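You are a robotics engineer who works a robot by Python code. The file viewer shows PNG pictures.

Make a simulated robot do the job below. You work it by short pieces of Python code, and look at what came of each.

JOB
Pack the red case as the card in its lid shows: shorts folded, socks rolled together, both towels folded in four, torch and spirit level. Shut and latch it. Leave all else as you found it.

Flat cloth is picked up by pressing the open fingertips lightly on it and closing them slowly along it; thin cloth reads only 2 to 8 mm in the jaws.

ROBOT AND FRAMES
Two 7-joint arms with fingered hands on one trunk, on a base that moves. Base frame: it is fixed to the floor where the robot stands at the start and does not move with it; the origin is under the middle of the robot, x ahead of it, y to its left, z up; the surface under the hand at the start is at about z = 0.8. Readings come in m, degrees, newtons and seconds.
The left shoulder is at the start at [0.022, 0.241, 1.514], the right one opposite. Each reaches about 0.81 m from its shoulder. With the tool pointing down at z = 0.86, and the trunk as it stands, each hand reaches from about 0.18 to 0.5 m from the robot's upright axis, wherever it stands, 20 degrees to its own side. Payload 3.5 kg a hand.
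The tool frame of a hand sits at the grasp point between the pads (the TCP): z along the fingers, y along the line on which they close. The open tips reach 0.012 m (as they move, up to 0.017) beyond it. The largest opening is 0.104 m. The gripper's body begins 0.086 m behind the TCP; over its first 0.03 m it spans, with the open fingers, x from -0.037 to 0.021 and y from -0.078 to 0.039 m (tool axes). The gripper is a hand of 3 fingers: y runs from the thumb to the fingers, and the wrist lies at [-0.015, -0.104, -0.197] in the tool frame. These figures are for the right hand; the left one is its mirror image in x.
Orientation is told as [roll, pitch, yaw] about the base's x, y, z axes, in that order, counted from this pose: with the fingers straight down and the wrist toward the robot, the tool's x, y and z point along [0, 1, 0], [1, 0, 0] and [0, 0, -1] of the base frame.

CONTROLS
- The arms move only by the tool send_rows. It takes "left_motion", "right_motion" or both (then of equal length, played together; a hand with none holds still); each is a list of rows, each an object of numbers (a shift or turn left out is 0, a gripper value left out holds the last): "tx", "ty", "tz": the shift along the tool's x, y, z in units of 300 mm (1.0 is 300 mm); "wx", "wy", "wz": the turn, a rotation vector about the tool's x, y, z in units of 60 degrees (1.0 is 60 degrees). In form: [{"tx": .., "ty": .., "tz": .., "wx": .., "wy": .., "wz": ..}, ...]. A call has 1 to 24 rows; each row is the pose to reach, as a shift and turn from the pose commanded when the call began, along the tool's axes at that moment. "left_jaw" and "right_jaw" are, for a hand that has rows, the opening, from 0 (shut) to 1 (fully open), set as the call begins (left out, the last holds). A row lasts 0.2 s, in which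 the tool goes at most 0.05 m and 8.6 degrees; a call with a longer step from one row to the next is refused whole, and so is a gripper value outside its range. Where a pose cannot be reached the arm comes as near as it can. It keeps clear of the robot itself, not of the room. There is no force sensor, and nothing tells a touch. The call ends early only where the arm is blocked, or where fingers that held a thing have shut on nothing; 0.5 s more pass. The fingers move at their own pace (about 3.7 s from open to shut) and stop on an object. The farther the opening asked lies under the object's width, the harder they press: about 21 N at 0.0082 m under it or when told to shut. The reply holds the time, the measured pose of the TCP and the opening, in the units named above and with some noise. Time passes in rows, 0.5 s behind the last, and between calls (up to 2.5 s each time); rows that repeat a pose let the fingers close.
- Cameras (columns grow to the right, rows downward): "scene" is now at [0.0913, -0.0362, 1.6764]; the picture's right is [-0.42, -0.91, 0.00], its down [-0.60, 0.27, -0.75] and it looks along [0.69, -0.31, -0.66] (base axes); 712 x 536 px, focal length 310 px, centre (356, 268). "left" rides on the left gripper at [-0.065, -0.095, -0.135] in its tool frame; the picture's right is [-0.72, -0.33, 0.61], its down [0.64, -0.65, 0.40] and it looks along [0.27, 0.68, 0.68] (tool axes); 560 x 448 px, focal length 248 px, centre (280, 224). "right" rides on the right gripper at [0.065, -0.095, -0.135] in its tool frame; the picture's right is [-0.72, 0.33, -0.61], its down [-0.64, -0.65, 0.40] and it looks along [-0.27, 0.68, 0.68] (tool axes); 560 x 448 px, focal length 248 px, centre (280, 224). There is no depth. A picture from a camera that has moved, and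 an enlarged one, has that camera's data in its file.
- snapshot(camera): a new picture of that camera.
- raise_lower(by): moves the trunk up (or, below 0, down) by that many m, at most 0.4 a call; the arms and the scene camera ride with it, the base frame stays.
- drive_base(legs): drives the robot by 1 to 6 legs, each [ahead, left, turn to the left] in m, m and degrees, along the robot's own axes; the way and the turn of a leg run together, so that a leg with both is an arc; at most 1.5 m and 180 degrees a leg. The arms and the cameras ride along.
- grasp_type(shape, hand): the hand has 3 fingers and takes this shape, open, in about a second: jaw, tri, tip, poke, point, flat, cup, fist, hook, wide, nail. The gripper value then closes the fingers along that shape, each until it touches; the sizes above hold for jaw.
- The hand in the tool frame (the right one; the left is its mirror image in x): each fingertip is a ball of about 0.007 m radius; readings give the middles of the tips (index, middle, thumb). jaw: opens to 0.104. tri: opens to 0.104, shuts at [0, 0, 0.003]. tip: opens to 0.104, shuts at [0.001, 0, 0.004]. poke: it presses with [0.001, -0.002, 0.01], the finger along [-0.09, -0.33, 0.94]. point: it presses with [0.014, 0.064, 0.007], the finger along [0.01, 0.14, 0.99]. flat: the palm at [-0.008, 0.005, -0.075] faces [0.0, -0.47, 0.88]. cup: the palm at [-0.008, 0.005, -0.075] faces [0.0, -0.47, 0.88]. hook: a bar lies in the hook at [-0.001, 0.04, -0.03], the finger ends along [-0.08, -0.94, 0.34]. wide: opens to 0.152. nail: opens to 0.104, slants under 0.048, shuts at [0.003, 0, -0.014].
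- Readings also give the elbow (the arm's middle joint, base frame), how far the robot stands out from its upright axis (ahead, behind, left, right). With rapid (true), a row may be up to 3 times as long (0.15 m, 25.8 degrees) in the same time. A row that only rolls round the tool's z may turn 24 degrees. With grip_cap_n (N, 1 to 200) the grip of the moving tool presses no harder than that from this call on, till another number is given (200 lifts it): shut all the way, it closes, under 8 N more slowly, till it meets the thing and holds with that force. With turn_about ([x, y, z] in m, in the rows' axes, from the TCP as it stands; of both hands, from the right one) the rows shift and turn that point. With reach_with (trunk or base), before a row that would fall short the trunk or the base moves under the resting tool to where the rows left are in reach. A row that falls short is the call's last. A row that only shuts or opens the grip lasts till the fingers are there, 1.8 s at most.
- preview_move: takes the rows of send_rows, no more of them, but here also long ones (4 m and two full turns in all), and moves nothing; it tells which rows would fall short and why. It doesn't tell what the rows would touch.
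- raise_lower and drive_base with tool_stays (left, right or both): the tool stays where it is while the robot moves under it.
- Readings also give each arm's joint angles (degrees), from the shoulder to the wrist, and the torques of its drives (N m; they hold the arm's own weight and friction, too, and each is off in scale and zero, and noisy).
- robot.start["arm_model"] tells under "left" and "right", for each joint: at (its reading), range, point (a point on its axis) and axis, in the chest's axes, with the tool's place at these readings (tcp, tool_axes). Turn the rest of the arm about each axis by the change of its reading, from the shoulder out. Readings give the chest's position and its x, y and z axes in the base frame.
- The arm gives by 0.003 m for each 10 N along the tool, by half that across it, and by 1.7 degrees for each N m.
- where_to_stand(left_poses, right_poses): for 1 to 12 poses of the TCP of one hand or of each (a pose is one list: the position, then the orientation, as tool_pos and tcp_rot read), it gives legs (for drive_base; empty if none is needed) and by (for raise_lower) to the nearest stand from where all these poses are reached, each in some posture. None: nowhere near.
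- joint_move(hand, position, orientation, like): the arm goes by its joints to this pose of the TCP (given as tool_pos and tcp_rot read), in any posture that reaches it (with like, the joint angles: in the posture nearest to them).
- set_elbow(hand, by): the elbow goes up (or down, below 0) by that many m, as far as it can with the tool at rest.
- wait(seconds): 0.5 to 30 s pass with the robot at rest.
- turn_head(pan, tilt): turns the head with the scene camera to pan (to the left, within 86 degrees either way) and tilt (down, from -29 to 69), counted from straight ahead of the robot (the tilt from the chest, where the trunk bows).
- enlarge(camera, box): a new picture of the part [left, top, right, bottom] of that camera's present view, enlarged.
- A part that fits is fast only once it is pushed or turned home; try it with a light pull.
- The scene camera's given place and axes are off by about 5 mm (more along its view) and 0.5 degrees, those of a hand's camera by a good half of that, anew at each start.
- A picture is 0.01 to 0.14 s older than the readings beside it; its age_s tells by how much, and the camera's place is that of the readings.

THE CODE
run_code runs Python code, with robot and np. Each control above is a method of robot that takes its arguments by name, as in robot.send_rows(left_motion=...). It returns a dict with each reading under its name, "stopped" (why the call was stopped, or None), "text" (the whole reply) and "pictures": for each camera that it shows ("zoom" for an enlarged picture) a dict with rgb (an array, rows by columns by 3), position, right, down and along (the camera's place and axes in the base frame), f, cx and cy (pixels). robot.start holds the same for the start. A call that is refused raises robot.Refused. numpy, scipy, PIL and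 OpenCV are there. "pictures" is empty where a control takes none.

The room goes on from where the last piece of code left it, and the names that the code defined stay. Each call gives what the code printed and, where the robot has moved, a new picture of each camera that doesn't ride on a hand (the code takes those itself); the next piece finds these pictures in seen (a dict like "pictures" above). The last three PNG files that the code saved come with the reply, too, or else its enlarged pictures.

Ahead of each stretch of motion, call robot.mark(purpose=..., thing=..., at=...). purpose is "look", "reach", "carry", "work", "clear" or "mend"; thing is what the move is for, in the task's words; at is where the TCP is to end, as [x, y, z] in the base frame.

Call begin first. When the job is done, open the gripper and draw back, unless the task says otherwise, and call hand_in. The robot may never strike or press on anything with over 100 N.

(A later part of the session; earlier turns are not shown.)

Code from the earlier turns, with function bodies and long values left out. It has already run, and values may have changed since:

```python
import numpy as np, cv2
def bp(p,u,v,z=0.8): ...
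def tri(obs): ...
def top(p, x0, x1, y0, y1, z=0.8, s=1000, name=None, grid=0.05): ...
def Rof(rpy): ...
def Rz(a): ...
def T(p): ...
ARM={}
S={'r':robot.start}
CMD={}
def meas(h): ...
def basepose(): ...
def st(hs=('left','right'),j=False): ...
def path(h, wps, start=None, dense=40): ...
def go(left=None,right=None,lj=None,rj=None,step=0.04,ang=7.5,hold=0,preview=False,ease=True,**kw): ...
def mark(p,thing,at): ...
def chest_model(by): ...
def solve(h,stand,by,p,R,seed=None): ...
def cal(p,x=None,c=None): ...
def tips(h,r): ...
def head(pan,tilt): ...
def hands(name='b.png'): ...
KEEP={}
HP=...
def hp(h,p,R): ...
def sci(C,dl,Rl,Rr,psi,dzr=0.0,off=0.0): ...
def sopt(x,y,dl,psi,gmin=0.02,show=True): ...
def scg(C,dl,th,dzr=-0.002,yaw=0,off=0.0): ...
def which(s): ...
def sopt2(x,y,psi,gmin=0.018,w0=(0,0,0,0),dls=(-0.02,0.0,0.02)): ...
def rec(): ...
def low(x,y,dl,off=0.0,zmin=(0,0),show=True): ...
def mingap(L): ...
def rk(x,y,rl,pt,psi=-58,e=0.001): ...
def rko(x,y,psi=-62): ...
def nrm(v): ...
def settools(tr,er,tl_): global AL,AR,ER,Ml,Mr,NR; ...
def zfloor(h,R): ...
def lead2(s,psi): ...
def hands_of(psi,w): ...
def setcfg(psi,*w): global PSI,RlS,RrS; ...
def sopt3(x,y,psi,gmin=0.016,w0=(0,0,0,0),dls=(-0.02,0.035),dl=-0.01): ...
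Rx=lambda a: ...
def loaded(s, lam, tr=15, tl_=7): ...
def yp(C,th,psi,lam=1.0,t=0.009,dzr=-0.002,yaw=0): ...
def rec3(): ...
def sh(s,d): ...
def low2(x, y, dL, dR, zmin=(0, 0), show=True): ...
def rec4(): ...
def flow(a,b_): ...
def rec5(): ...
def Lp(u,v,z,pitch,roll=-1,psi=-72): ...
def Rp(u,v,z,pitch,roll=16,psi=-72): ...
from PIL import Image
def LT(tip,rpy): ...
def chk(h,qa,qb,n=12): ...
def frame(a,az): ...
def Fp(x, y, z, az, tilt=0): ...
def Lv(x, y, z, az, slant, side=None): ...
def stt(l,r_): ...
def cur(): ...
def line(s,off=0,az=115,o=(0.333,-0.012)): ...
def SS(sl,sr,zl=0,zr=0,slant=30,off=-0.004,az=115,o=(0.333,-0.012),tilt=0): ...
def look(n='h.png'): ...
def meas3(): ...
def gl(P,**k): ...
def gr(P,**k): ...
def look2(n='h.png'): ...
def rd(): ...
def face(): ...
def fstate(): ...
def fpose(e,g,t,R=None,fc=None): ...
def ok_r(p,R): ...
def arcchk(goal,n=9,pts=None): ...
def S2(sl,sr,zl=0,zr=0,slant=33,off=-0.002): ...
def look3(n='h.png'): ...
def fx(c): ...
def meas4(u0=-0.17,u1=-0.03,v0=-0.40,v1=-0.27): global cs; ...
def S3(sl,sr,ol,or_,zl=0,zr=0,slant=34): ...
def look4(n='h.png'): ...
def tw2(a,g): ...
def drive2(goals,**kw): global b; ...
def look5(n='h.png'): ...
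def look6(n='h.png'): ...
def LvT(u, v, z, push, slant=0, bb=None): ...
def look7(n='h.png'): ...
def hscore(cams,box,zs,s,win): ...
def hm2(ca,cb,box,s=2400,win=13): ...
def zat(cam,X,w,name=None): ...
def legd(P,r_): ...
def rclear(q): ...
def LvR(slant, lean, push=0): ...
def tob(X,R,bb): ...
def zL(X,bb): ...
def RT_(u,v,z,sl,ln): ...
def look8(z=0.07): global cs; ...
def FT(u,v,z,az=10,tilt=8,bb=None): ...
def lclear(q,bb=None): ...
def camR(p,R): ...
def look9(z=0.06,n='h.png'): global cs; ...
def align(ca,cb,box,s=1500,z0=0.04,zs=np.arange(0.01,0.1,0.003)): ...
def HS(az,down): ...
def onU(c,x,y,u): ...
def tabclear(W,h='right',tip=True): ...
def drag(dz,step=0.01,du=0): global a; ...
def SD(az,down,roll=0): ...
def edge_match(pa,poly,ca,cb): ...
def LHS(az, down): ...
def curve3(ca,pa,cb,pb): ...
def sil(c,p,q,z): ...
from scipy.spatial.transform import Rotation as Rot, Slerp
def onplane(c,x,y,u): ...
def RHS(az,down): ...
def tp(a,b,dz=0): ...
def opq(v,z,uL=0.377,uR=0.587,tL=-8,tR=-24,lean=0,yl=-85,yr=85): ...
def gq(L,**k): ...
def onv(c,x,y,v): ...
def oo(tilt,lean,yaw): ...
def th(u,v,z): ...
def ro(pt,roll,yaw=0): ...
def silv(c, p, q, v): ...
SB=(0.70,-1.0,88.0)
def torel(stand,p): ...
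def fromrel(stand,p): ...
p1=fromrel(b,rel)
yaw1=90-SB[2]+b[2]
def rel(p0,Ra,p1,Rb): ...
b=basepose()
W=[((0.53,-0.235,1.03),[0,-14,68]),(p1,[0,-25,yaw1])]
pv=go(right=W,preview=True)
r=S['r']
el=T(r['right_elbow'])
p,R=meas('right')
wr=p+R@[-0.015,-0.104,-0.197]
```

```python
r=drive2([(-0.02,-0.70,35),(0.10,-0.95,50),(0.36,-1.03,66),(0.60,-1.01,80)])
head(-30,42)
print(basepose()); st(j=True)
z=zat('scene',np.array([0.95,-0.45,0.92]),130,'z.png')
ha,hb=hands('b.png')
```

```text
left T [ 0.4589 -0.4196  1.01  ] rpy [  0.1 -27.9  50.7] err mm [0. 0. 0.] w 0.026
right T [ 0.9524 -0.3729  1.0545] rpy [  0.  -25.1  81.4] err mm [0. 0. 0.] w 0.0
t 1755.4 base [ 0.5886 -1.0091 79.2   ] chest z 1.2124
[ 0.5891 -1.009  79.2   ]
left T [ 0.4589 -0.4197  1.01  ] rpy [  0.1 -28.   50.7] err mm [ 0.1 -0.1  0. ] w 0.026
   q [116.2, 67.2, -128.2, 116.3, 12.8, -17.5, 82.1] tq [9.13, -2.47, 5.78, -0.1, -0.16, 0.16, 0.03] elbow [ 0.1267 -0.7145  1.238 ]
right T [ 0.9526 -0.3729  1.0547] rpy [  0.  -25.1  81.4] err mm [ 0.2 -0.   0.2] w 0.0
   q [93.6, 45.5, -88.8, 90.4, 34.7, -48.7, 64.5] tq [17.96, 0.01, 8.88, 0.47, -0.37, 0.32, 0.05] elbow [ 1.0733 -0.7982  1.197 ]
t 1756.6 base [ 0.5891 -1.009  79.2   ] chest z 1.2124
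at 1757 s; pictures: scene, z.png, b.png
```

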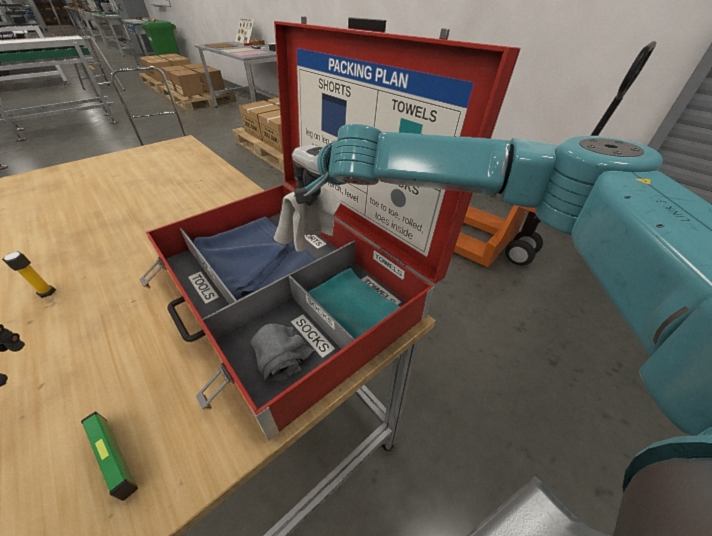

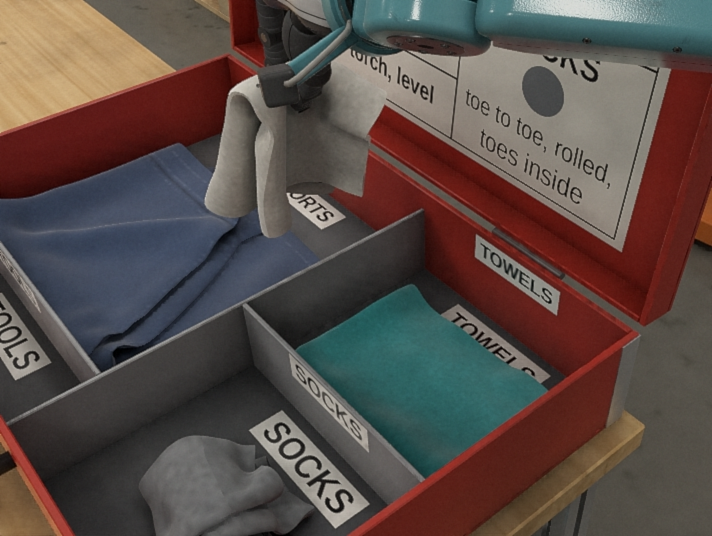

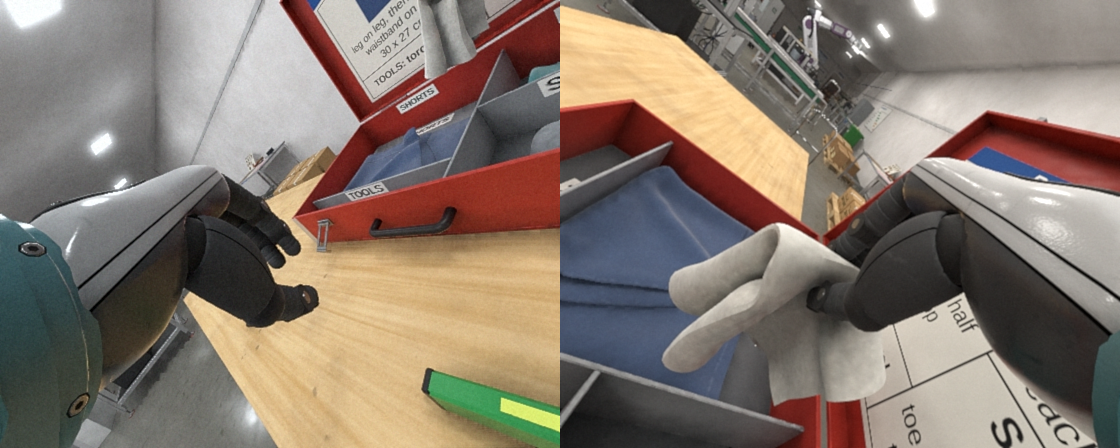

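```python
print('div junction',bp(z,245,304,0.882),'div back',bp(z,423,210,0.882),'rim back right',bp(z,636,334,0.90))
print('teal corners',bp(z,413,285,0.824),bp(z,297,349,0.824))
zr=zat('right',np.array([0.955,-0.37,1.0]),170,'z2.png')
zs=zat('scene',np.array([0.955,-0.37,1.0]),55,'z3.png')
top(z,0.8,1.15,-0.7,-0.3,z=0.882,s=2000,name='t.png')
```

```text
div junction [ 0.8772 -0.3885  0.882 ] div back [ 1.0708 -0.385   0.882 ] rim back right [ 1.0792 -0.6276  0.9   ]
teal corners [ 1.0376 -0.4096  0.824 ] [ 0.9077 -0.4086  0.824 ]
at 1758 s; pictures: z2.png, z3.png, t.png
```

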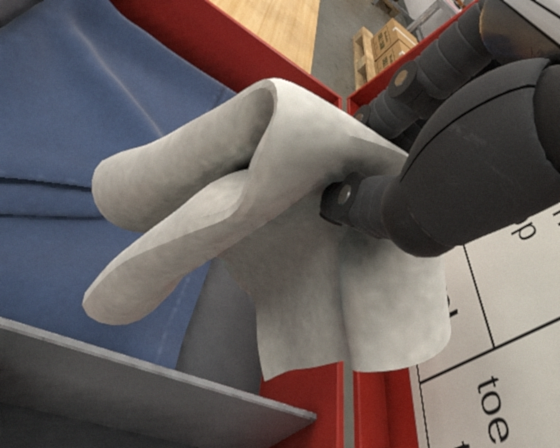

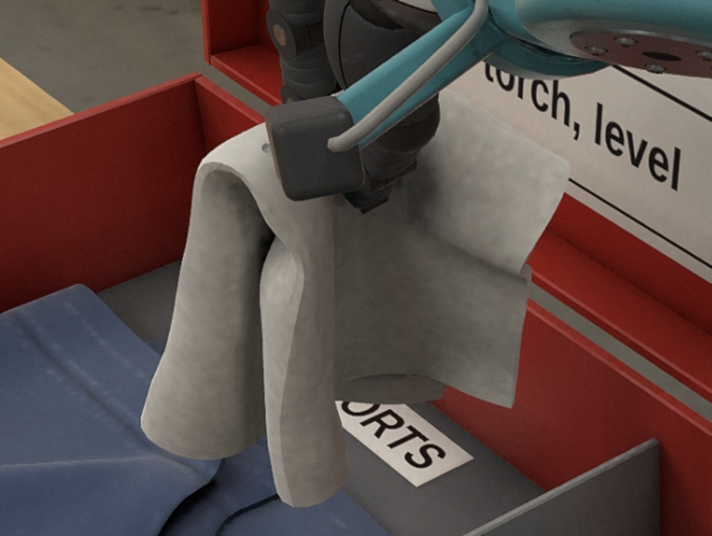

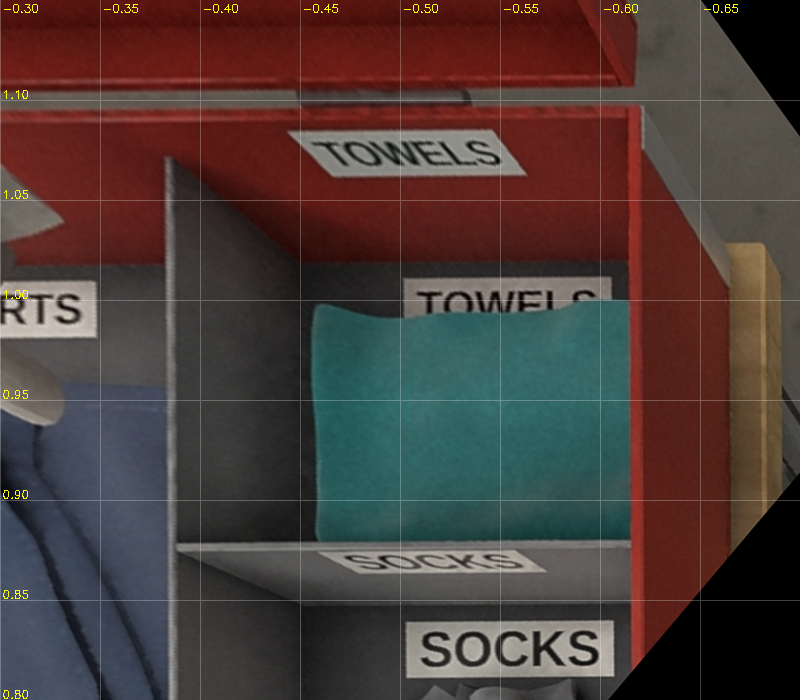

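```python
p,R=meas('right')
for n,a_,b_ in [('near leg right bottom',(513,407),(265,381)),('near leg left bottom',(298,505),(92,315)),('far leg left bottom',(150,440),(97,200)),('crease right end',(570,162),(446,335)),('crease left end',(212,165),(272,82)),('kink right',(520,272),(345,365))]:
    X,e=tri([(zs,*a_),(zr,*b_)]); print(n,np.round(X,3),np.round(e,1),'rel TCP',np.round(X-p,3))
print(HP)
```

```text
near leg right bottom [ 0.993 -0.401  0.945] [[ 1.1 -0.8]
 [-1.  -0.3]] rel TCP [ 0.04  -0.028 -0.11 ]
near leg left bottom [ 0.91  -0.394  0.939] [[ 6.6 -0.1]
 [-2.8 -4.6]] rel TCP [-0.043 -0.022 -0.115]
far leg left bottom [ 0.884 -0.353  0.953] [[ 17.8   5.8]
 [ -2.6 -13.2]] rel TCP [-0.069  0.019 -0.101]
crease right end [ 1.011 -0.414  1.039] [[-0.2  1.9]
 [ 1.4 -0.9]] rel TCP [ 0.059 -0.041 -0.016]
crease left end [ 0.901 -0.387  1.068] [[-1.1 -4. ]
 [-2.6  2.8]] rel TCP [-0.052 -0.014  0.014]
kink right [ 0.982 -0.423  1.014] [[-1.6  2.4]
 [ 2.6 -0.1]] rel TCP [ 0.03  -0.05  -0.041]
[[ 0.006  0.018  0.003  0.008]
 [-0.011  0.018  0.004  0.008]
 [ 0.008  0.042 -0.04   0.012]
 [-0.014  0.042 -0.04   0.012]
 [ 0.008  0.032 -0.08   0.015]
 [-0.014  0.032 -0.08   0.015]
 [ 0.    -0.02   0.002  0.008]
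 [ 0.    -0.045 -0.03   0.012]
 [ 0.    -0.045 -0.07   0.018]
 [-0.005  0.    -0.1    0.03 ]
 [-0.008 -0.045 -0.125  0.037]
 [-0.015 -0.104 -0.197  0.058]
 [ 0.065 -0.095 -0.135  0.022]]
at 1758 s; pictures: none, as the robot has not moved
```

```python
def caseclear(W,h='right'):
    boxes=[([0.677,-0.629,0.8],[1.079,-0.621,0.90]),([1.071,-0.629,0.8],[1.079,-0.026,0.90]),([0.677,-0.629,0.8],[0.684,-0.026,0.90]),([0.677,-0.033,0.8],[1.079,-0.026,0.90]),([0.68,-0.386,0.8],[1.075,-0.376,0.882]),([0.875,-0.625,0.8],[0.881,-0.38,0.882]),([0.747,-0.38,0.8],[0.752,-0.03,0.882]),([1.08,-0.63,0.9],[1.15,-0.026,1.3])]
    out=[]
    for p,R in path(h,W,dense=10):
        P,r_=hp(h,p,R)
        out.append(min((np.linalg.norm(np.maximum(np.maximum(np.array(a)-P,P-np.array(b)),0),axis=1)-r_).min() for a,b in boxes))
    return np.round(min(out),4),int(np.argmin(out)),len(out)
W1=[((0.965,-0.335,1.02),[0,-30,88]),((0.968,-0.325,0.965),[0,-38,90]),((0.968,-0.37,0.948),[0,-42,90]),((0.968,-0.435,0.92),[0,-40,90])]
W2=[((0.968,-0.485,0.885),[0,-30,90]),((0.968,-0.515,0.862),[0,-22,90]),((0.968,-0.524,0.853),[0,-18,90])]
print(caseclear(W1+W2)); pv=go(right=W1+W2,preview=True); print(pv)
if 'every row' in pv:
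    go(right=W1,step=0.015,ang=4)
    st(('right',),j=True)
    z=zat('scene',np.array([0.965,-0.45,0.88]),80,'z.png')
    zr=zat('right',np.array([0.965,-0.42,0.89]),200,'z2.png')
```

```text
(np.float64(0.0151), 70, 71)
every row is in reach
right T [ 0.9682 -0.4351  0.92  ] rpy [  0.3 -40.1  89.8] err mm [ 0.2 -0.1  0. ] w 0.0
   q [44.8, 52.6, -57.9, 96.6, -18.8, -26.6, 83.7] tq [13.06, 7.04, 7.78, 3.65, -0.25, 0.13, 0.05] elbow [ 1.0847 -0.8966  1.06  ]
t 1761.8 base [ 0.589 -1.009 79.2  ] chest z 1.2126
at 1762 s; pictures: scene, z.png, z2.png
```

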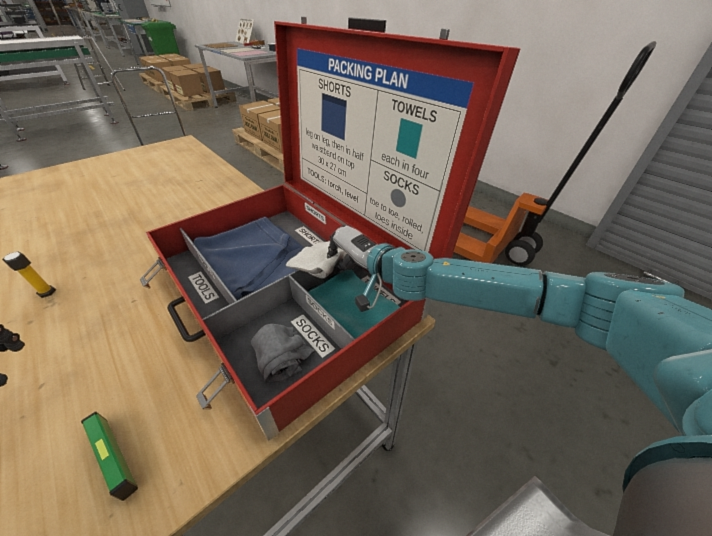

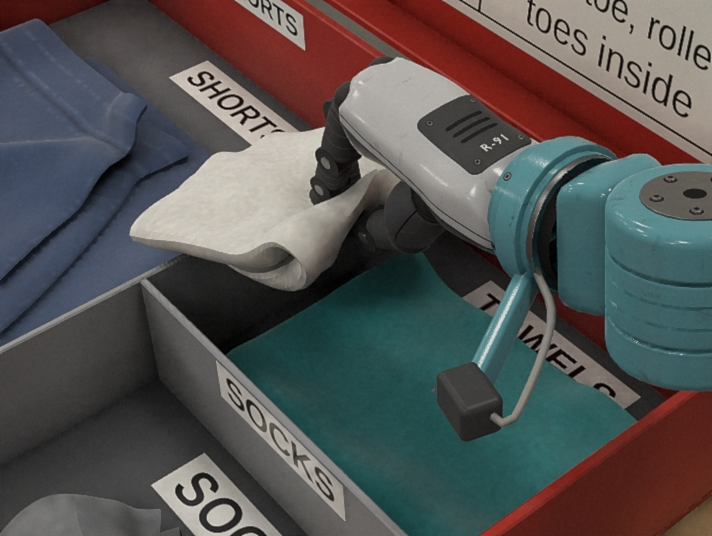

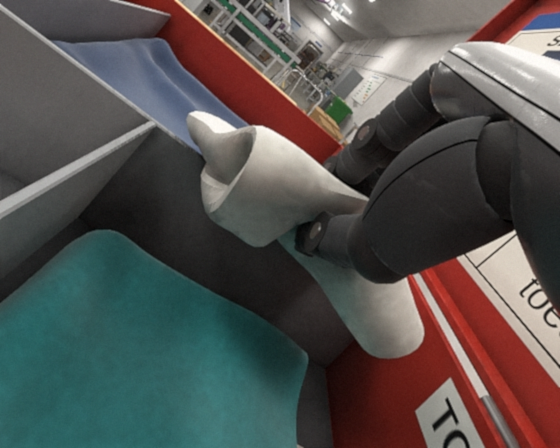

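```python
z=zat('scene',np.array([0.94,-0.41,0.90]),42,'z.png')
zr=zat('right',np.array([0.93,-0.41,0.90]),80,'z2.png')
zl=zat('left',np.array([0.93,-0.41,0.90]),50,'z3.png')
```

```text
at 1762 s; pictures: z.png, z2.png, z3.png
```

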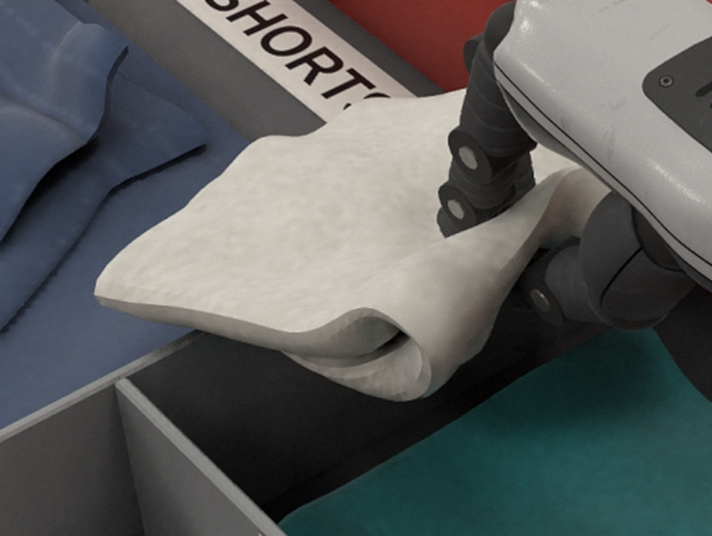

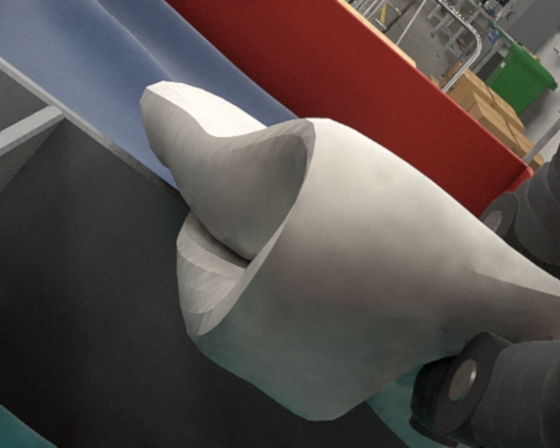

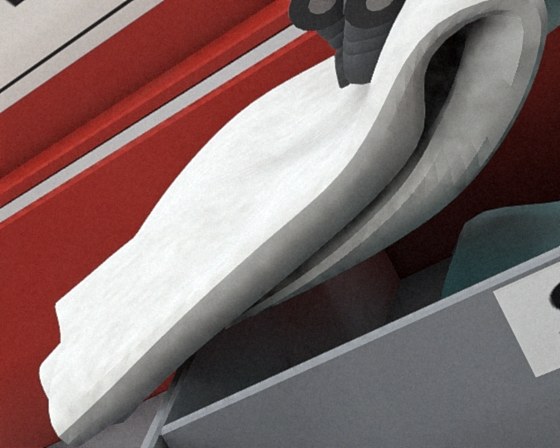

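```python
for n,L in [('top left corner',[(z,97,294),(zl,66,443),(zr,150,85)]),('crease left',[(z,425,370),(zr,300,190)]),('crease top',[(z,370,308),(zr,312,121)]),('bottom edge',[(z,400,400),(zr,198,335)])]:
    X,e=tri(L); print(n,np.round(X,3),np.round(e,1).tolist())
print(curve3(z,[(425,392),(400,400),(360,392),(320,372),(285,353)],zr,[(240,270),(215,318),(198,335),(182,290),(177,245),(190,212)]))
print(bp(z,258,138,0.893),bp(z,330,120,0.893),bp(z,380,97,0.893))
```

```text
top left corner [ 0.888 -0.36   0.888] [[1.7, -2.9], [-3.7, -3.4], [-9.2, 3.3]]
crease left [ 0.918 -0.476  0.927] [[6.9, -9.1], [-22.3, -2.4]]
crease top [ 0.917 -0.454  0.93 ] [[2.3, -3.0], [-6.3, -0.8]]
bottom edge [ 0.927 -0.447  0.889] [[2.2, -4.2], [-8.0, 0.6]]
(425, 392) [ 0.9259 -0.4596  0.8995] [214. 319.] 0.1
(400, 400) [ 0.9174 -0.4611  0.903 ] [180. 271.] 0.0
(360, 392) [ 0.9146 -0.4477  0.8991] [177. 247.] 11.5
(320, 372) [ 0.9161 -0.4258  0.8893] [177. 247.] 8.9
(285, 353) [ 0.9171 -0.406   0.8811] [177. 245.] 5.3
[(np.float64(0.1), array([ 0.9259, -0.4596,  0.8995]), array([214.0903, 318.9097])), (np.float64(0.0), array([ 0.9174, -0.4611,  0.903 ]), array([179.9431, 271.4883])), (np.float64(11.521862460296415), array([ 0.9146, -0.4477,  0.8991]), array([177.1839, 246.6555])), (np.float64(8.948913957686813), array([ 0.9161, -0.4258,  0.8893]), array([177.2676, 247.408 ])), (np.float64(5.299616133347945), array([ 0.9171, -0.406 ,  0.8811]), array([177.0167, 245.1505]))]
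[ 0.9551 -0.3367  0.893 ] [ 0.9758 -0.3431  0.893 ] [ 0.9932 -0.3435  0.893 ]
at 1762 s; pictures: none, as the robot has not moved
```

```python
W2=[((0.976,-0.485,0.887),[0,-30,90]),((0.978,-0.515,0.863),[0,-22,90]),((0.978,-0.526,0.854),[0,-18,90])]
print(caseclear(W2))
go(right=W2,step=0.010,ang=3)
st(('right',),j=True)
z=zat('scene',np.array([0.965,-0.49,0.85]),62,'z.png')
zr=zat('right',np.array([0.95,-0.49,0.85]),200,'z2.png')
```

```text
(np.float64(0.0133), 30, 31)
right T [ 0.9782 -0.5255  0.8556] rpy [  0.  -18.   89.9] err mm [0.2 0.5 1.6] w 0.0
   q [54.1, 63.8, -75.5, 106.3, 11.7, -34.3, 68.6] tq [10.74, 7.26, 6.1, 2.66, -0.02, 0.02, -0.04] elbow [ 1.115  -0.9182  1.108 ]
t 1765.3 base [ 0.5891 -1.009  79.2   ] chest z 1.2125
at 1766 s; pictures: scene, z.png, z2.png
```

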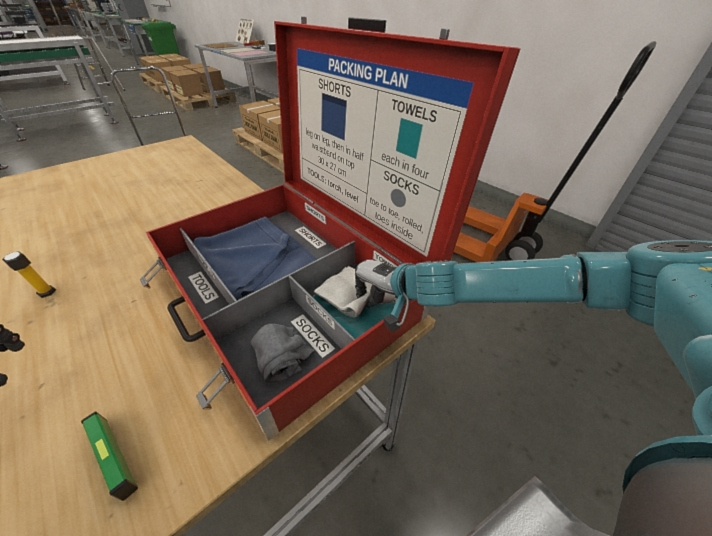

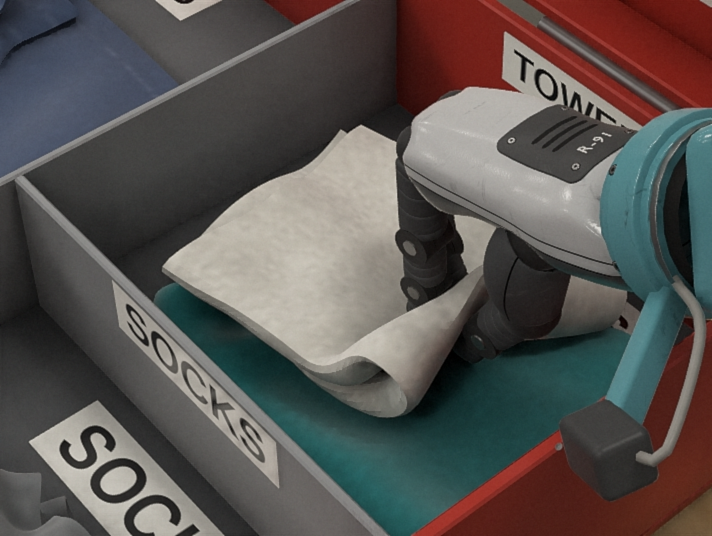

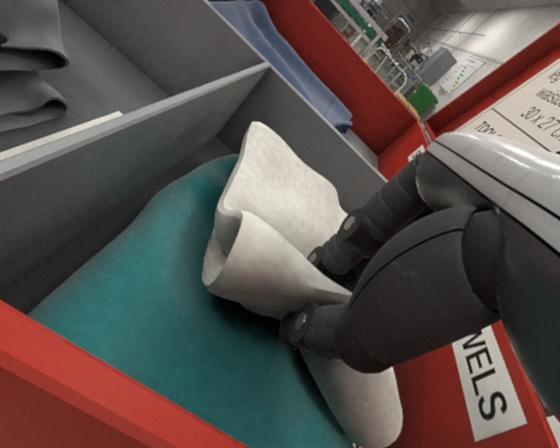

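```python
mark('clear','white towel',(0.96,-0.58,0.97))
p,R=CMD['right']
pa=p+0.010*R[:,1]+[0,0,0.003]
go(right=[(pa,[0,-18,90])],rj=0.026,step=0.002,hold=3)
W=[((0.978,-0.535,0.885),[0,-22,90]),((0.978,-0.558,0.915),[0,-26,90]),((0.975,-0.585,0.965),[0,-24,90])]
print(caseclear(W))
go(right=W,step=0.010,ang=3)
st(('right',))
z=zat('scene',np.array([0.965,-0.49,0.85]),62,'z.png')
zr=zat('right',np.array([0.965,-0.50,0.84]),160,'z2.png')
```

```text
(np.float64(0.0098), 17, 31)
right T [ 0.975  -0.5852  0.9655] rpy [  0.  -24.1  90. ] err mm [-0.  -0.2  0.5] w 0.025
t 1771.8 base [ 0.5891 -1.009  79.2   ] chest z 1.2125
at 1772 s; pictures: scene, z.png, z2.png
```

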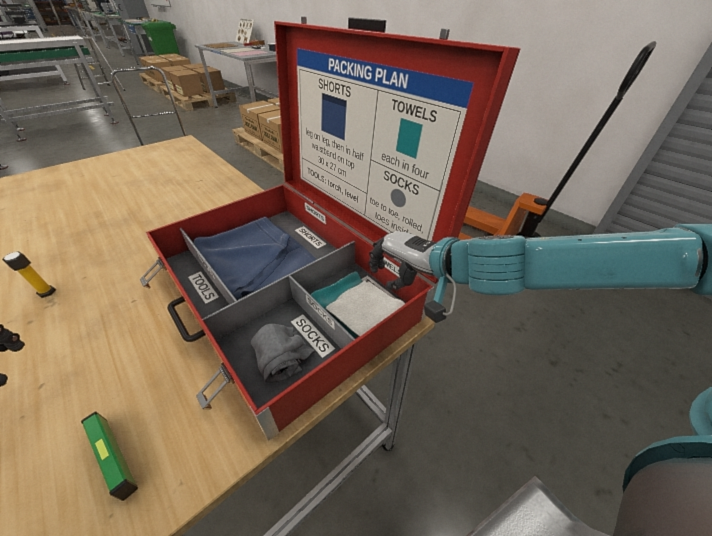

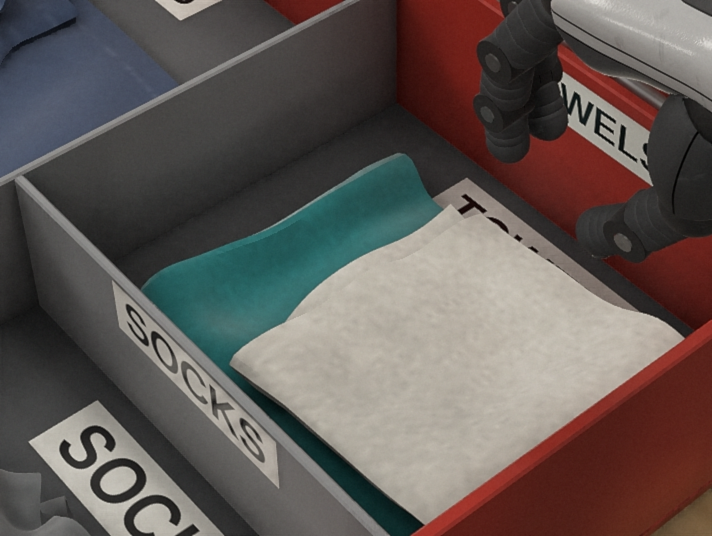

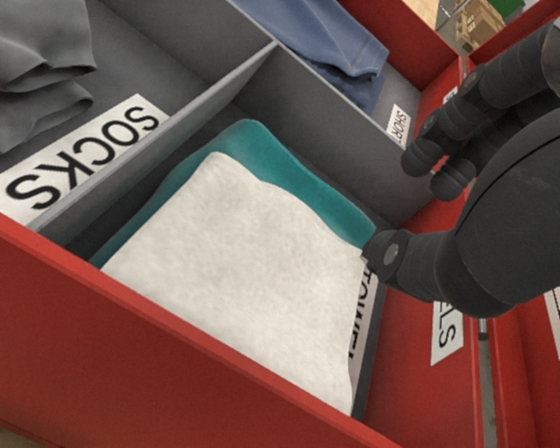

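```python
z=zat('scene',np.array([0.93,-0.49,0.835]),28,'z.png')
zr=zat('right',np.array([0.93,-0.49,0.835]),75,'z2.png')
zr2=zat('right',np.array([0.965,-0.50,0.84]),190)
top(zr2,0.85,1.10,-0.66,-0.36,z=0.835,s=2400,name='t.png')
```

```text
at 1772 s; pictures: z.png, z2.png, t.png
```

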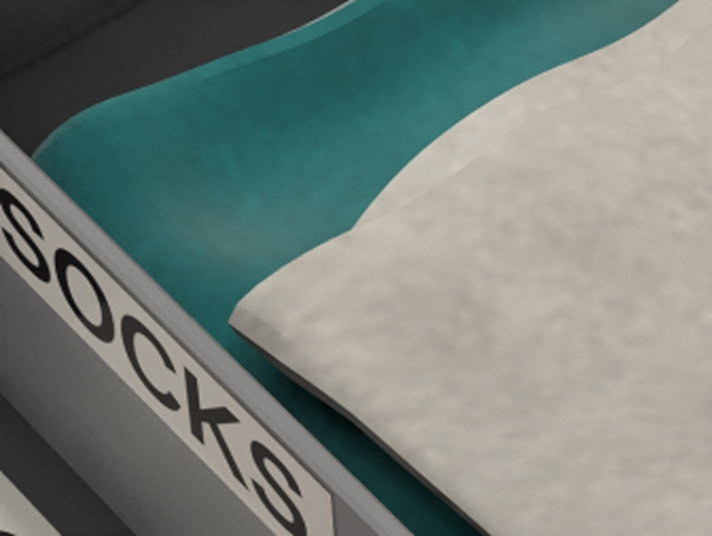

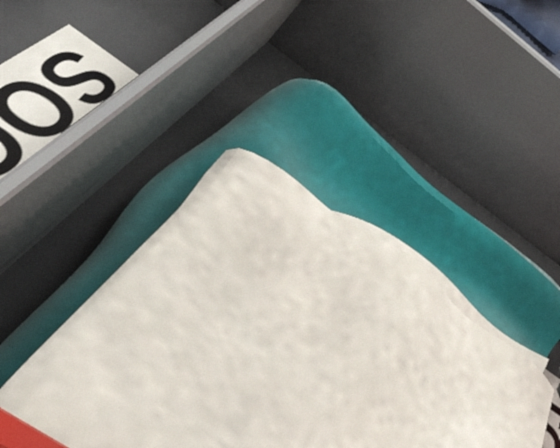

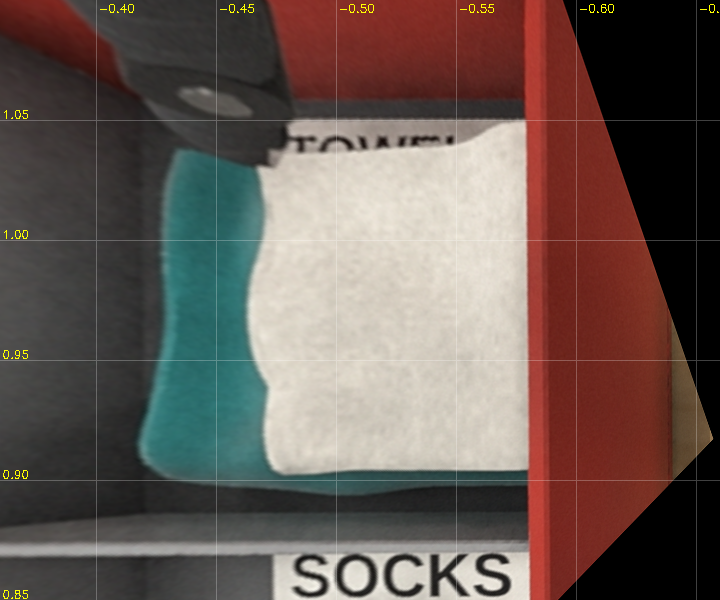

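```python
KEEP['latchR_side']=zat('scene',np.array([0.66,-0.53,0.85]),30,'z.png')
KEEP['lidtop_side']=zat('scene',np.array([1.16,-0.43,1.30]),90,'z2.png')
KEEP['level_side']=zat('scene',np.array([0.485,-0.49,0.82]),70,'z3.png')
KEEP['all_side']=cal({**robot.snapshot(camera='scene')['pictures']['scene'],'cam':'scene'})
```

```text
at 1772 s; pictures: z.png, z2.png, z3.png
```

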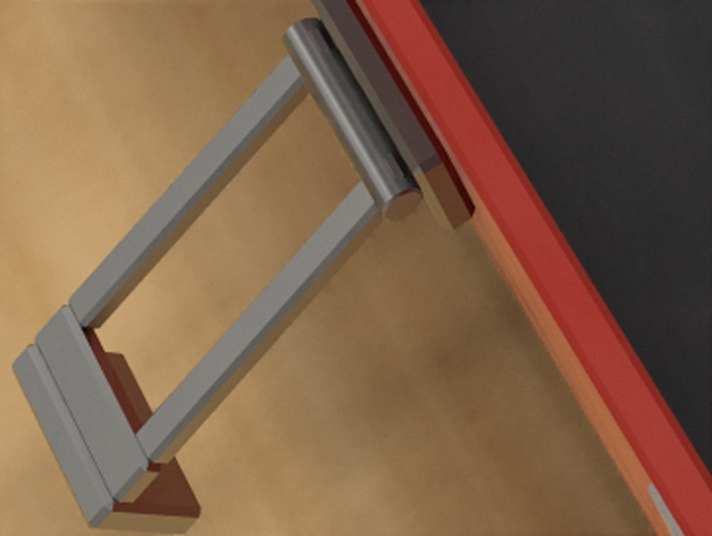

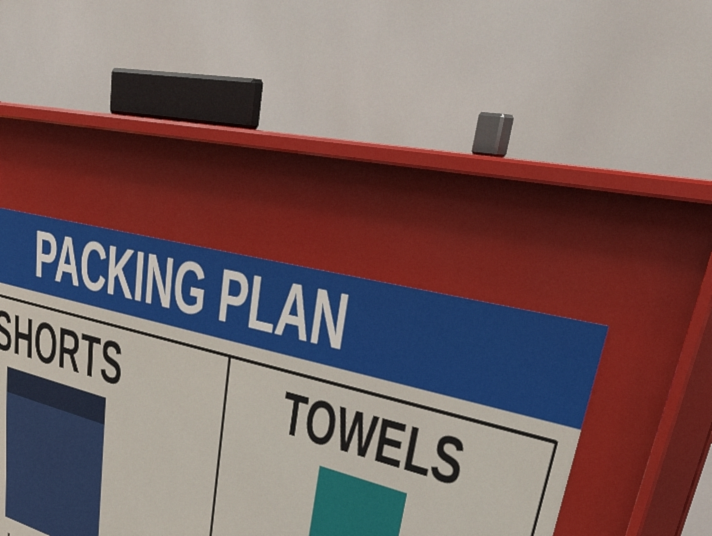

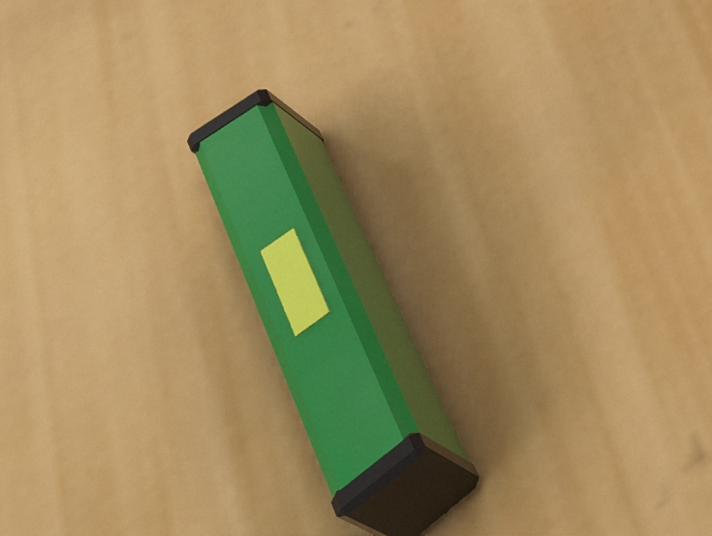

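```python
zs=KEEP['level_side']
for zz in (0.831,0.835,0.839):
    P=[bp(zs,*q,zz) for q in [(186,140),(266,89),(420,432),(330,503)]]
    print(zz,np.round(P,4).tolist(),'len',np.linalg.norm((P[0]+P[1]-P[2]-P[3])/2),'w',np.linalg.norm(P[0]-P[1]),np.linalg.norm(P[2]-P[3]))
print('bottom',bp(zs,326,138,0.802),bp(zs,482,482,0.802))
zl=zat('left',np.array([0.485,-0.47,0.82]),110,'z.png')
KEEP['lid_corner']=zat('scene',np.array([1.16,-0.62,1.29]),25,'z2.png')
KEEP['lid_hinge']=zat('scene',np.array([1.085,-0.60,0.905]),30,'z3.png')
```

```text
0.831 [[0.4531, -0.4178, 0.831], [0.4758, -0.4155, 0.831], [0.4931, -0.5572, 0.831], [0.4701, -0.5599, 0.831]] len 0.14293546982784058 w 0.022746052120601608 0.023118531719096305
0.835 [[0.4547, -0.4212, 0.835], [0.4772, -0.4189, 0.835], [0.4944, -0.5596, 0.835], [0.4716, -0.5622, 0.835]] len 0.14185820897835008 w 0.022574622093754413 0.02294429442762001
0.839 [[0.4563, -0.4246, 0.839], [0.4786, -0.4224, 0.839], [0.4957, -0.562, 0.839], [0.473, -0.5646, 0.839]] len 0.14078094812885947 w 0.02240319206690727 0.02277005713614381
bottom [ 0.4784 -0.4231  0.802 ] [ 0.4949 -0.5659  0.802 ]
at 1772 s; pictures: z.png, z2.png, z3.png
```

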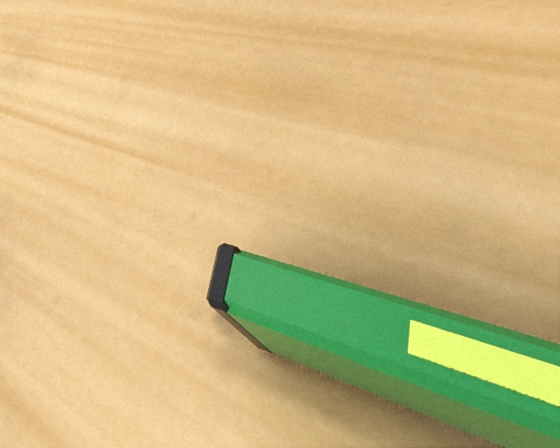

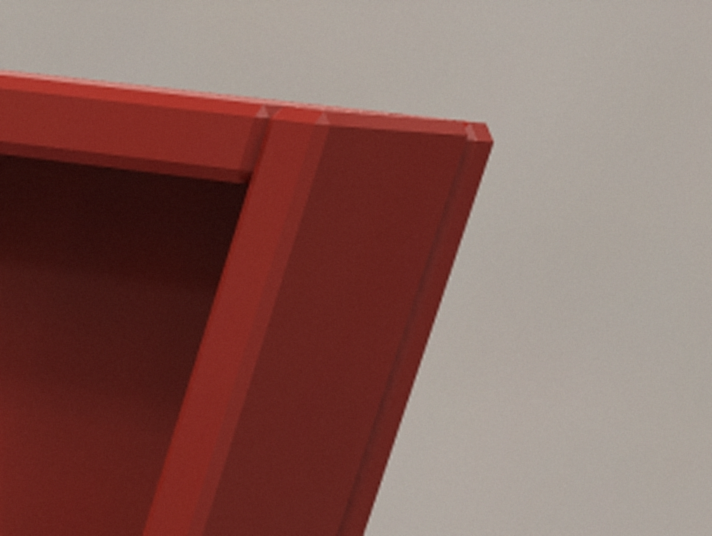

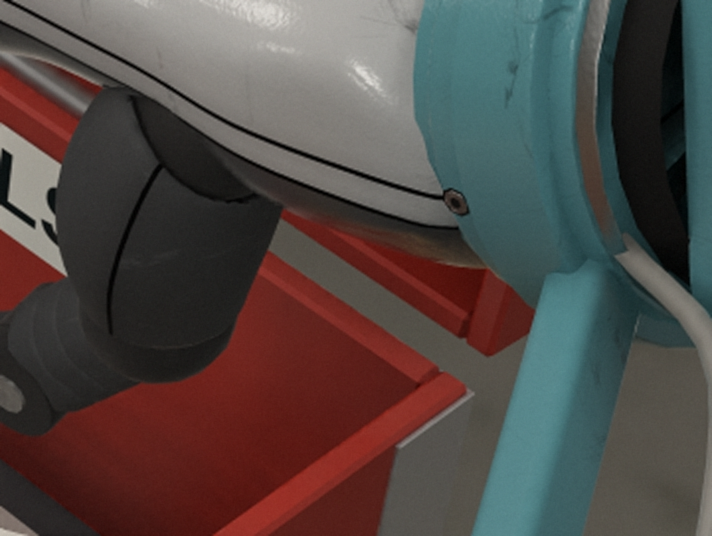

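```python
def ray(c,x,y):
    d=np.array(c['along'])+np.array(c['right'])*(x-c['cx'])/c['f']+np.array(c['down'])*(y-c['cy'])/c['f']; return np.array(c['position']),d/np.linalg.norm(d)
def bpl(c,x,y,n,d0):
    o,d=ray(c,x,y); n=np.array(n,float); return o+d*(d0-n@o)/(n@d)
c=KEEP['lid_corner']
A=bpl(c,325,118,[0,1,0],-0.628); A2=bpl(c,492,135,[0,1,0],-0.628)
c=KEEP['lid_hinge']
H1=bpl(c,490,355,[0,1,0],-0.628); H2=bpl(c,530,335,[0,1,0],-0.628); K=bpl(c,470,393,[0,1,0],-0.628)
print('top inner',A,'top outer',A2,'hinge inner',H1,H2,'case corner',K)
d=A-H1; print('len',np.linalg.norm(d),'lean',np.degrees(np.arctan2(d[0],d[2])),'thick',np.linalg.norm(A2-A))
e=d/np.linalg.norm(d); nrm=np.array([e[2],0,-e[0]])
c=KEEP['lidtop_side']
for off in (0.004,0.008,0.012):
    for n,q in [('grip TL',(112,70)),('grip TR',(255,80)),('grip BR',(252,126)),('lug TL',(478,114)),('lug TR',(503,115)),('lug BR',(497,154))]:
        X=bpl(c,*q,nrm,nrm@A+off); print(off,n,np.round(X,3),'along',round(float(e@(X-A)),4))
c=KEEP['latchR_side']
print('pivot near end',bpl(c,400,205,[0,0,1],0.87),'far end',bpl(c,303,32,[0,0,1],0.87))
for k in ['latchR_a','latchL_a']: Image.fromarray(KEEP[k]['rgb']).save(k+'.png'); print(k,KEEP[k]['position'])
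```

```text
top inner [ 1.1282 -0.628   1.3057] top outer [ 1.1607 -0.628   1.3019] hinge inner [ 1.0878 -0.628   0.9031] [ 1.0995 -0.628   0.9005] case corner [ 1.0841 -0.628   0.8959]
len 0.4046044872476471 lean 5.7379733825585735 thick 0.03265788732472215
0.004 grip TL [ 1.134 -0.294  1.322] along 0.0164
0.004 grip TR [ 1.134 -0.391  1.322] along 0.017
0.004 grip BR [ 1.132 -0.392  1.307] along 0.0014
0.004 lug TL [ 1.133 -0.512  1.318] along 0.0124
0.004 lug TR [ 1.133 -0.523  1.318] along 0.0128
0.004 lug BR [ 1.132 -0.524  1.307] along 0.0013
0.008 grip TL [ 1.138 -0.289  1.321] along 0.0165
0.008 grip TR [ 1.138 -0.387  1.322] along 0.0171
0.008 grip BR [ 1.136 -0.388  1.306] along 0.0013
0.008 lug TL [ 1.137 -0.509  1.317] along 0.0125
0.008 lug TR [ 1.137 -0.52   1.318] along 0.0128
0.008 lug BR [ 1.136 -0.521  1.306] along 0.0012
0.012 grip TL [ 1.142 -0.285  1.321] along 0.0165
0.012 grip TR [ 1.142 -0.383  1.322] along 0.0172
0.012 grip BR [ 1.14  -0.384  1.306] along 0.0012
0.012 lug TL [ 1.141 -0.506  1.317] along 0.0125
0.012 lug TR [ 1.141 -0.517  1.317] along 0.0129
0.012 lug BR [ 1.14  -0.518  1.306] along 0.0011
pivot near end [ 0.668  -0.5364  0.87  ] far end [ 0.6683 -0.5012  0.87  ]
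latchR_a [ 0.3429 -0.1988  1.4281]
latchL_a [ 0.3429 -0.1988  1.4281]
at 1772 s; pictures: latchR_a.png, latchL_a.png
```

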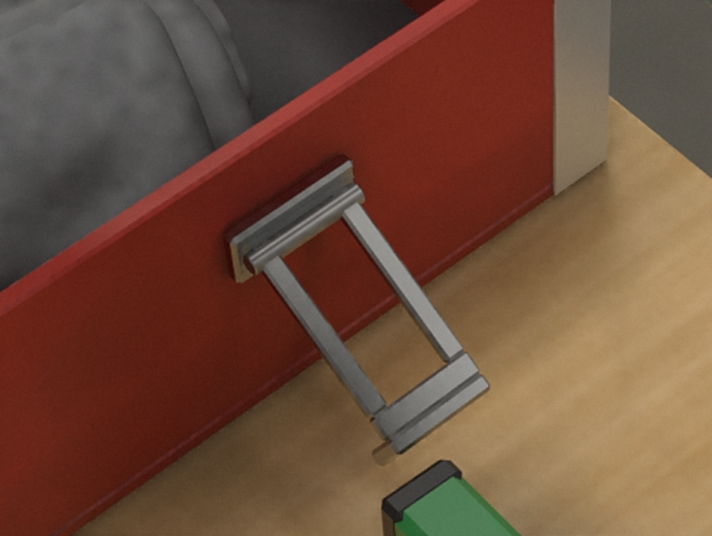

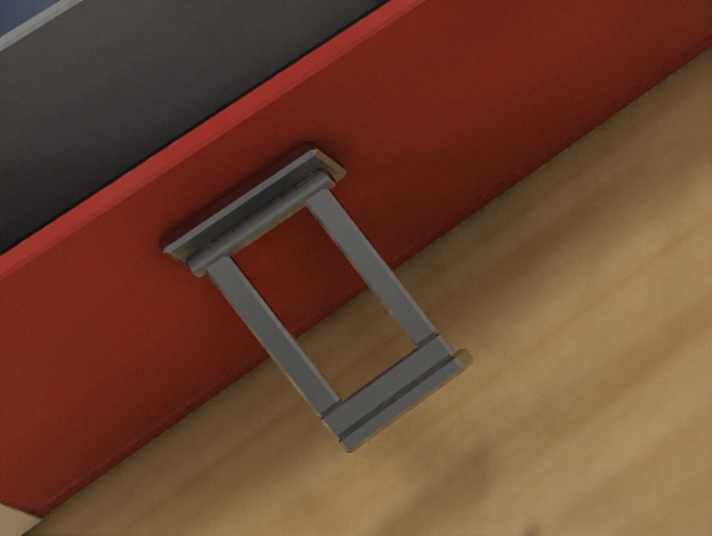

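```python
cs=KEEP['latchR_side']; cf=KEEP['latchR_a']
for n,a_,b_ in [('pivot R',(400,205),(360,192)),('pivot L',(300,36),(253,266)),('end top R',(92,522),(488,384)),('end top L',(15,365),(398,449)),('lip L',(112,355),(379,460)),('bar joint R',(140,445),(462,355)),('plate top R',(432,160),(349,160))]:
    X,e=tri([(cs,*a_),(cf,*b_)]); print(n,np.round(X,4),np.round(e,1).tolist())
for by in (0,-0.1,-0.2,-0.302): print(by,chest_model(by))
print(ARM['right']['pt'][1])
```

```text
pivot R [ 0.725  -0.443   0.8217] [[171.5, -451.7], [235.8, 144.3]]
pivot L [ 0.7216 -0.4038  0.8194] [[160.1, -407.7], [225.2, 143.7]]
end top R [ 0.6678 -0.4514  0.8006] [[211.2, -475.4], [243.0, 131.8]]
end top L [ 0.6648 -0.4181  0.7983] [[199.0, -435.3], [234.1, 132.7]]
lip L [ 0.6755 -0.4159  0.7816] [[185.6, -416.5], [224.2, 128.8]]
bar joint R [ 0.6773 -0.4473  0.8049] [[201.6, -461.9], [238.1, 133.0]]
plate top R [ 0.7317 -0.443   0.8277] [[167.4, -448.5], [234.4, 146.1]]
0 (array([0.002, 0.   , 1.514]), array([[ 1.    ,  0.    ,  0.0052],
       [ 0.    ,  1.    ,  0.    ],
       [-0.0052,  0.    ,  1.    ]]))
-0.1 (array([0.006, 0.   , 1.414]), array([[ 0.9998,  0.    ,  0.0175],
       [ 0.    ,  1.    ,  0.    ],
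       [-0.0175,  0.    ,  0.9998]]))
-0.2 (array([0.0207, 0.    , 1.314 ]), array([[ 0.9983,  0.    ,  0.0579],
       [ 0.    ,  1.    ,  0.    ],
       [-0.0579,  0.    ,  0.9983]]))
-0.302 (array([0.0426, 0.    , 1.212 ]), array([[ 0.9928,  0.    ,  0.12  ],
       [ 0.    ,  1.    ,  0.    ],
       [-0.12  ,  0.    ,  0.9928]]))
[ 0.02   -0.2405  0.    ]
at 1772 s; pictures: none, as the robot has not moved
```

```python
cf=cal({**KEEP['latchR_a'],'cam':'scene'})
LR={}
for n,a_,b_ in [('pivot R',(400,205),(360,192)),('pivot L',(300,36),(253,266)),('end top R',(92,522),(488,384)),('end top L',(15,365),(398,449)),('lip L',(112,355),(379,460)),('bar joint R',(140,445),(462,355)),('plate top R',(432,160),(349,160))]:
    X,e=tri([(cs,*a_),(cf,*b_)]); LR[n]=X; print(n,np.round(X,4),np.round(e,1).tolist())
pv_=(LR['pivot R']+LR['pivot L'])/2
for n in ['end top R','end top L','lip L','bar joint R']:
    d=LR[n]-pv_; print(n,np.round(d,4),'r',np.hypot(d[0],d[2]),'ang from down',np.degrees(np.arctan2(-d[0],-d[2])))
```

```text
pivot R [ 0.6682 -0.536   0.8695] [[0.5, -0.9], [0.5, 0.2]]
pivot L [ 0.6678 -0.5007  0.8691] [[0.7, -1.3], [0.7, 0.4]]
end top R [ 0.6161 -0.5337  0.8409] [[1.9, -3.3], [1.6, 0.7]]
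end top L [ 0.6159 -0.5035  0.8407] [[2.6, -4.6], [2.4, 1.0]]
lip L [ 0.6252 -0.5027  0.8273] [[-2.2, 4.0], [-2.1, -0.9]]
bar joint R [ 0.625  -0.5317  0.8468] [[-1.8, 3.2], [-1.6, -0.7]]
plate top R [ 0.674  -0.5373  0.8762] [[-0.9, 1.7], [-0.9, -0.4]]
end top R [-0.0519 -0.0154 -0.0284] r 0.05918450917535188 ang from down 61.344158349261285
end top L [-0.0521  0.0148 -0.0285] r 0.05938925422300526 ang from down 61.27322703130118
lip L [-0.0427  0.0157 -0.042 ] r 0.05989901354958696 ang from down 45.535449973353565
bar joint R [-0.043  -0.0134 -0.0224] r 0.04850725385386405 ang from down 62.43690678311788
at 1772 s; pictures: none, as the robot has not moved
```

```python
zt=zat('scene',np.array([0.42,0.03,0.86]),35,'z.png'); KEEP['torch_side']=zt
def RT(roll,yaw=0,pt=0): return Rz(yaw)@Rx(roll)@Rof([0,pt,0])
print(np.round(RT(-78),2))
poses={'Lside':('left',(0.42,0.03,0.882),RT(-78)),'Lpre':('left',(0.42,0.10,0.90),RT(-78)),'Llay':('left',(0.50,0.03,0.82),RT(12)),'Lends':('left',(0.50,0.05,0.812),Rof([0,0,-90])),'Lslot':('left',(0.713,-0.12,0.815),Rof([0,0,-90])),'Lslotup':('left',(0.713,-0.12,0.94),Rof([0,0,-90])),
 'Rlevel':('right',(0.475,-0.491,0.812),Rof([0,0,97])),'Rslot':('right',(0.713,-0.278,0.815),Rof([0,0,90])),'Rslotup':('right',(0.713,-0.278,0.94),Rof([0,0,90]))}
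for stand in [(0.17,-0.21,0),(0.17,-0.24,0),(0.16,-0.22,-5)]:
    print(stand)
    for n,(h,p,R) in poses.items():
        q,d=solve(h,stand,-0.302,np.array(p),R); print('  ',n,None if q is None else np.round(q),round(d,3))
```

```text
[[ 0.    1.    0.  ]
 [ 0.21  0.   -0.98]
 [-0.98  0.   -0.21]]
(0.17, -0.21, 0)
   Lside [-42.  33.  18. 113. 130. -53. -25.] 0.369
   Lpre [-43.  37.  28. 106. 137. -63. -25.] 0.397
   Llay [ -1.  42. -35. 140.  -8. -89.  46.] 0.255
   Lends [ 24.  68. -45. 113.  94. -56. -66.] 0.368
   Lslot [ 60.  18. -55.  58.  84. -70. -67.] 0.536
   Lslotup [ 66.  22. -48.  72.  83. -83. -53.] 0.503
   Rlevel [   1.   27.   10.  114.   68. -108.  -82.] 0.365
   Rslot [ 48.  -3. -11.  57.  41. -90. -77.] 0.538
   Rslotup [  55.   -1.  -12.   71.   46. -105.  -62.] 0.505
(0.17, -0.24, 0)
   Lside [-42.  34.  21. 109. 133. -58. -26.] 0.385
   Lpre [-42.  39.  30. 100. 139. -68. -26.] 0.418
   Llay [ -5.  48. -29. 140.  -3. -84.  47.] 0.254
   Lends [ 21.  71. -42. 110.  99. -57. -72.] 0.379
   Lslot [ 59.  22. -54.  59.  85. -71. -70.] 0.534
   Lslotup [ 66.  25. -47.  73.  85. -84. -55.] 0.501
   Rlevel [   1.   23.    7.  117.   65. -108.  -78.] 0.355
   Rslot [ 49.  -6. -12.  54.  40. -88. -75.] 0.543
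   Rslotup [  56.   -4.  -13.   69.   45. -103.  -61.] 0.51
(0.16, -0.22, -5)
   Lside [-58.  81.  -8. 111.  38.  51.  81.] 0.375
   Lpre [-47.  33.  33. 103. 139. -66. -27.] 0.406
   Llay None 0.247
   Lends [ 15.  76. -40. 114. 100. -49. -70.] 0.366
   Lslot [ 57.  26. -52.  63.  85. -70. -66.] 0.524
   Lslotup [ 64.  29. -45.  77.  84. -83. -52.] 0.491
   Rlevel [  10.   25.    0.  109.   66. -108.  -80.] 0.384
   Rslot [ 58. -10. -13.  37.  41. -83. -82.] 0.569
   Rslotup [ 62.  -8. -15.  57.  45. -99. -67.] 0.538
at 1772 s; pictures: z.png
```

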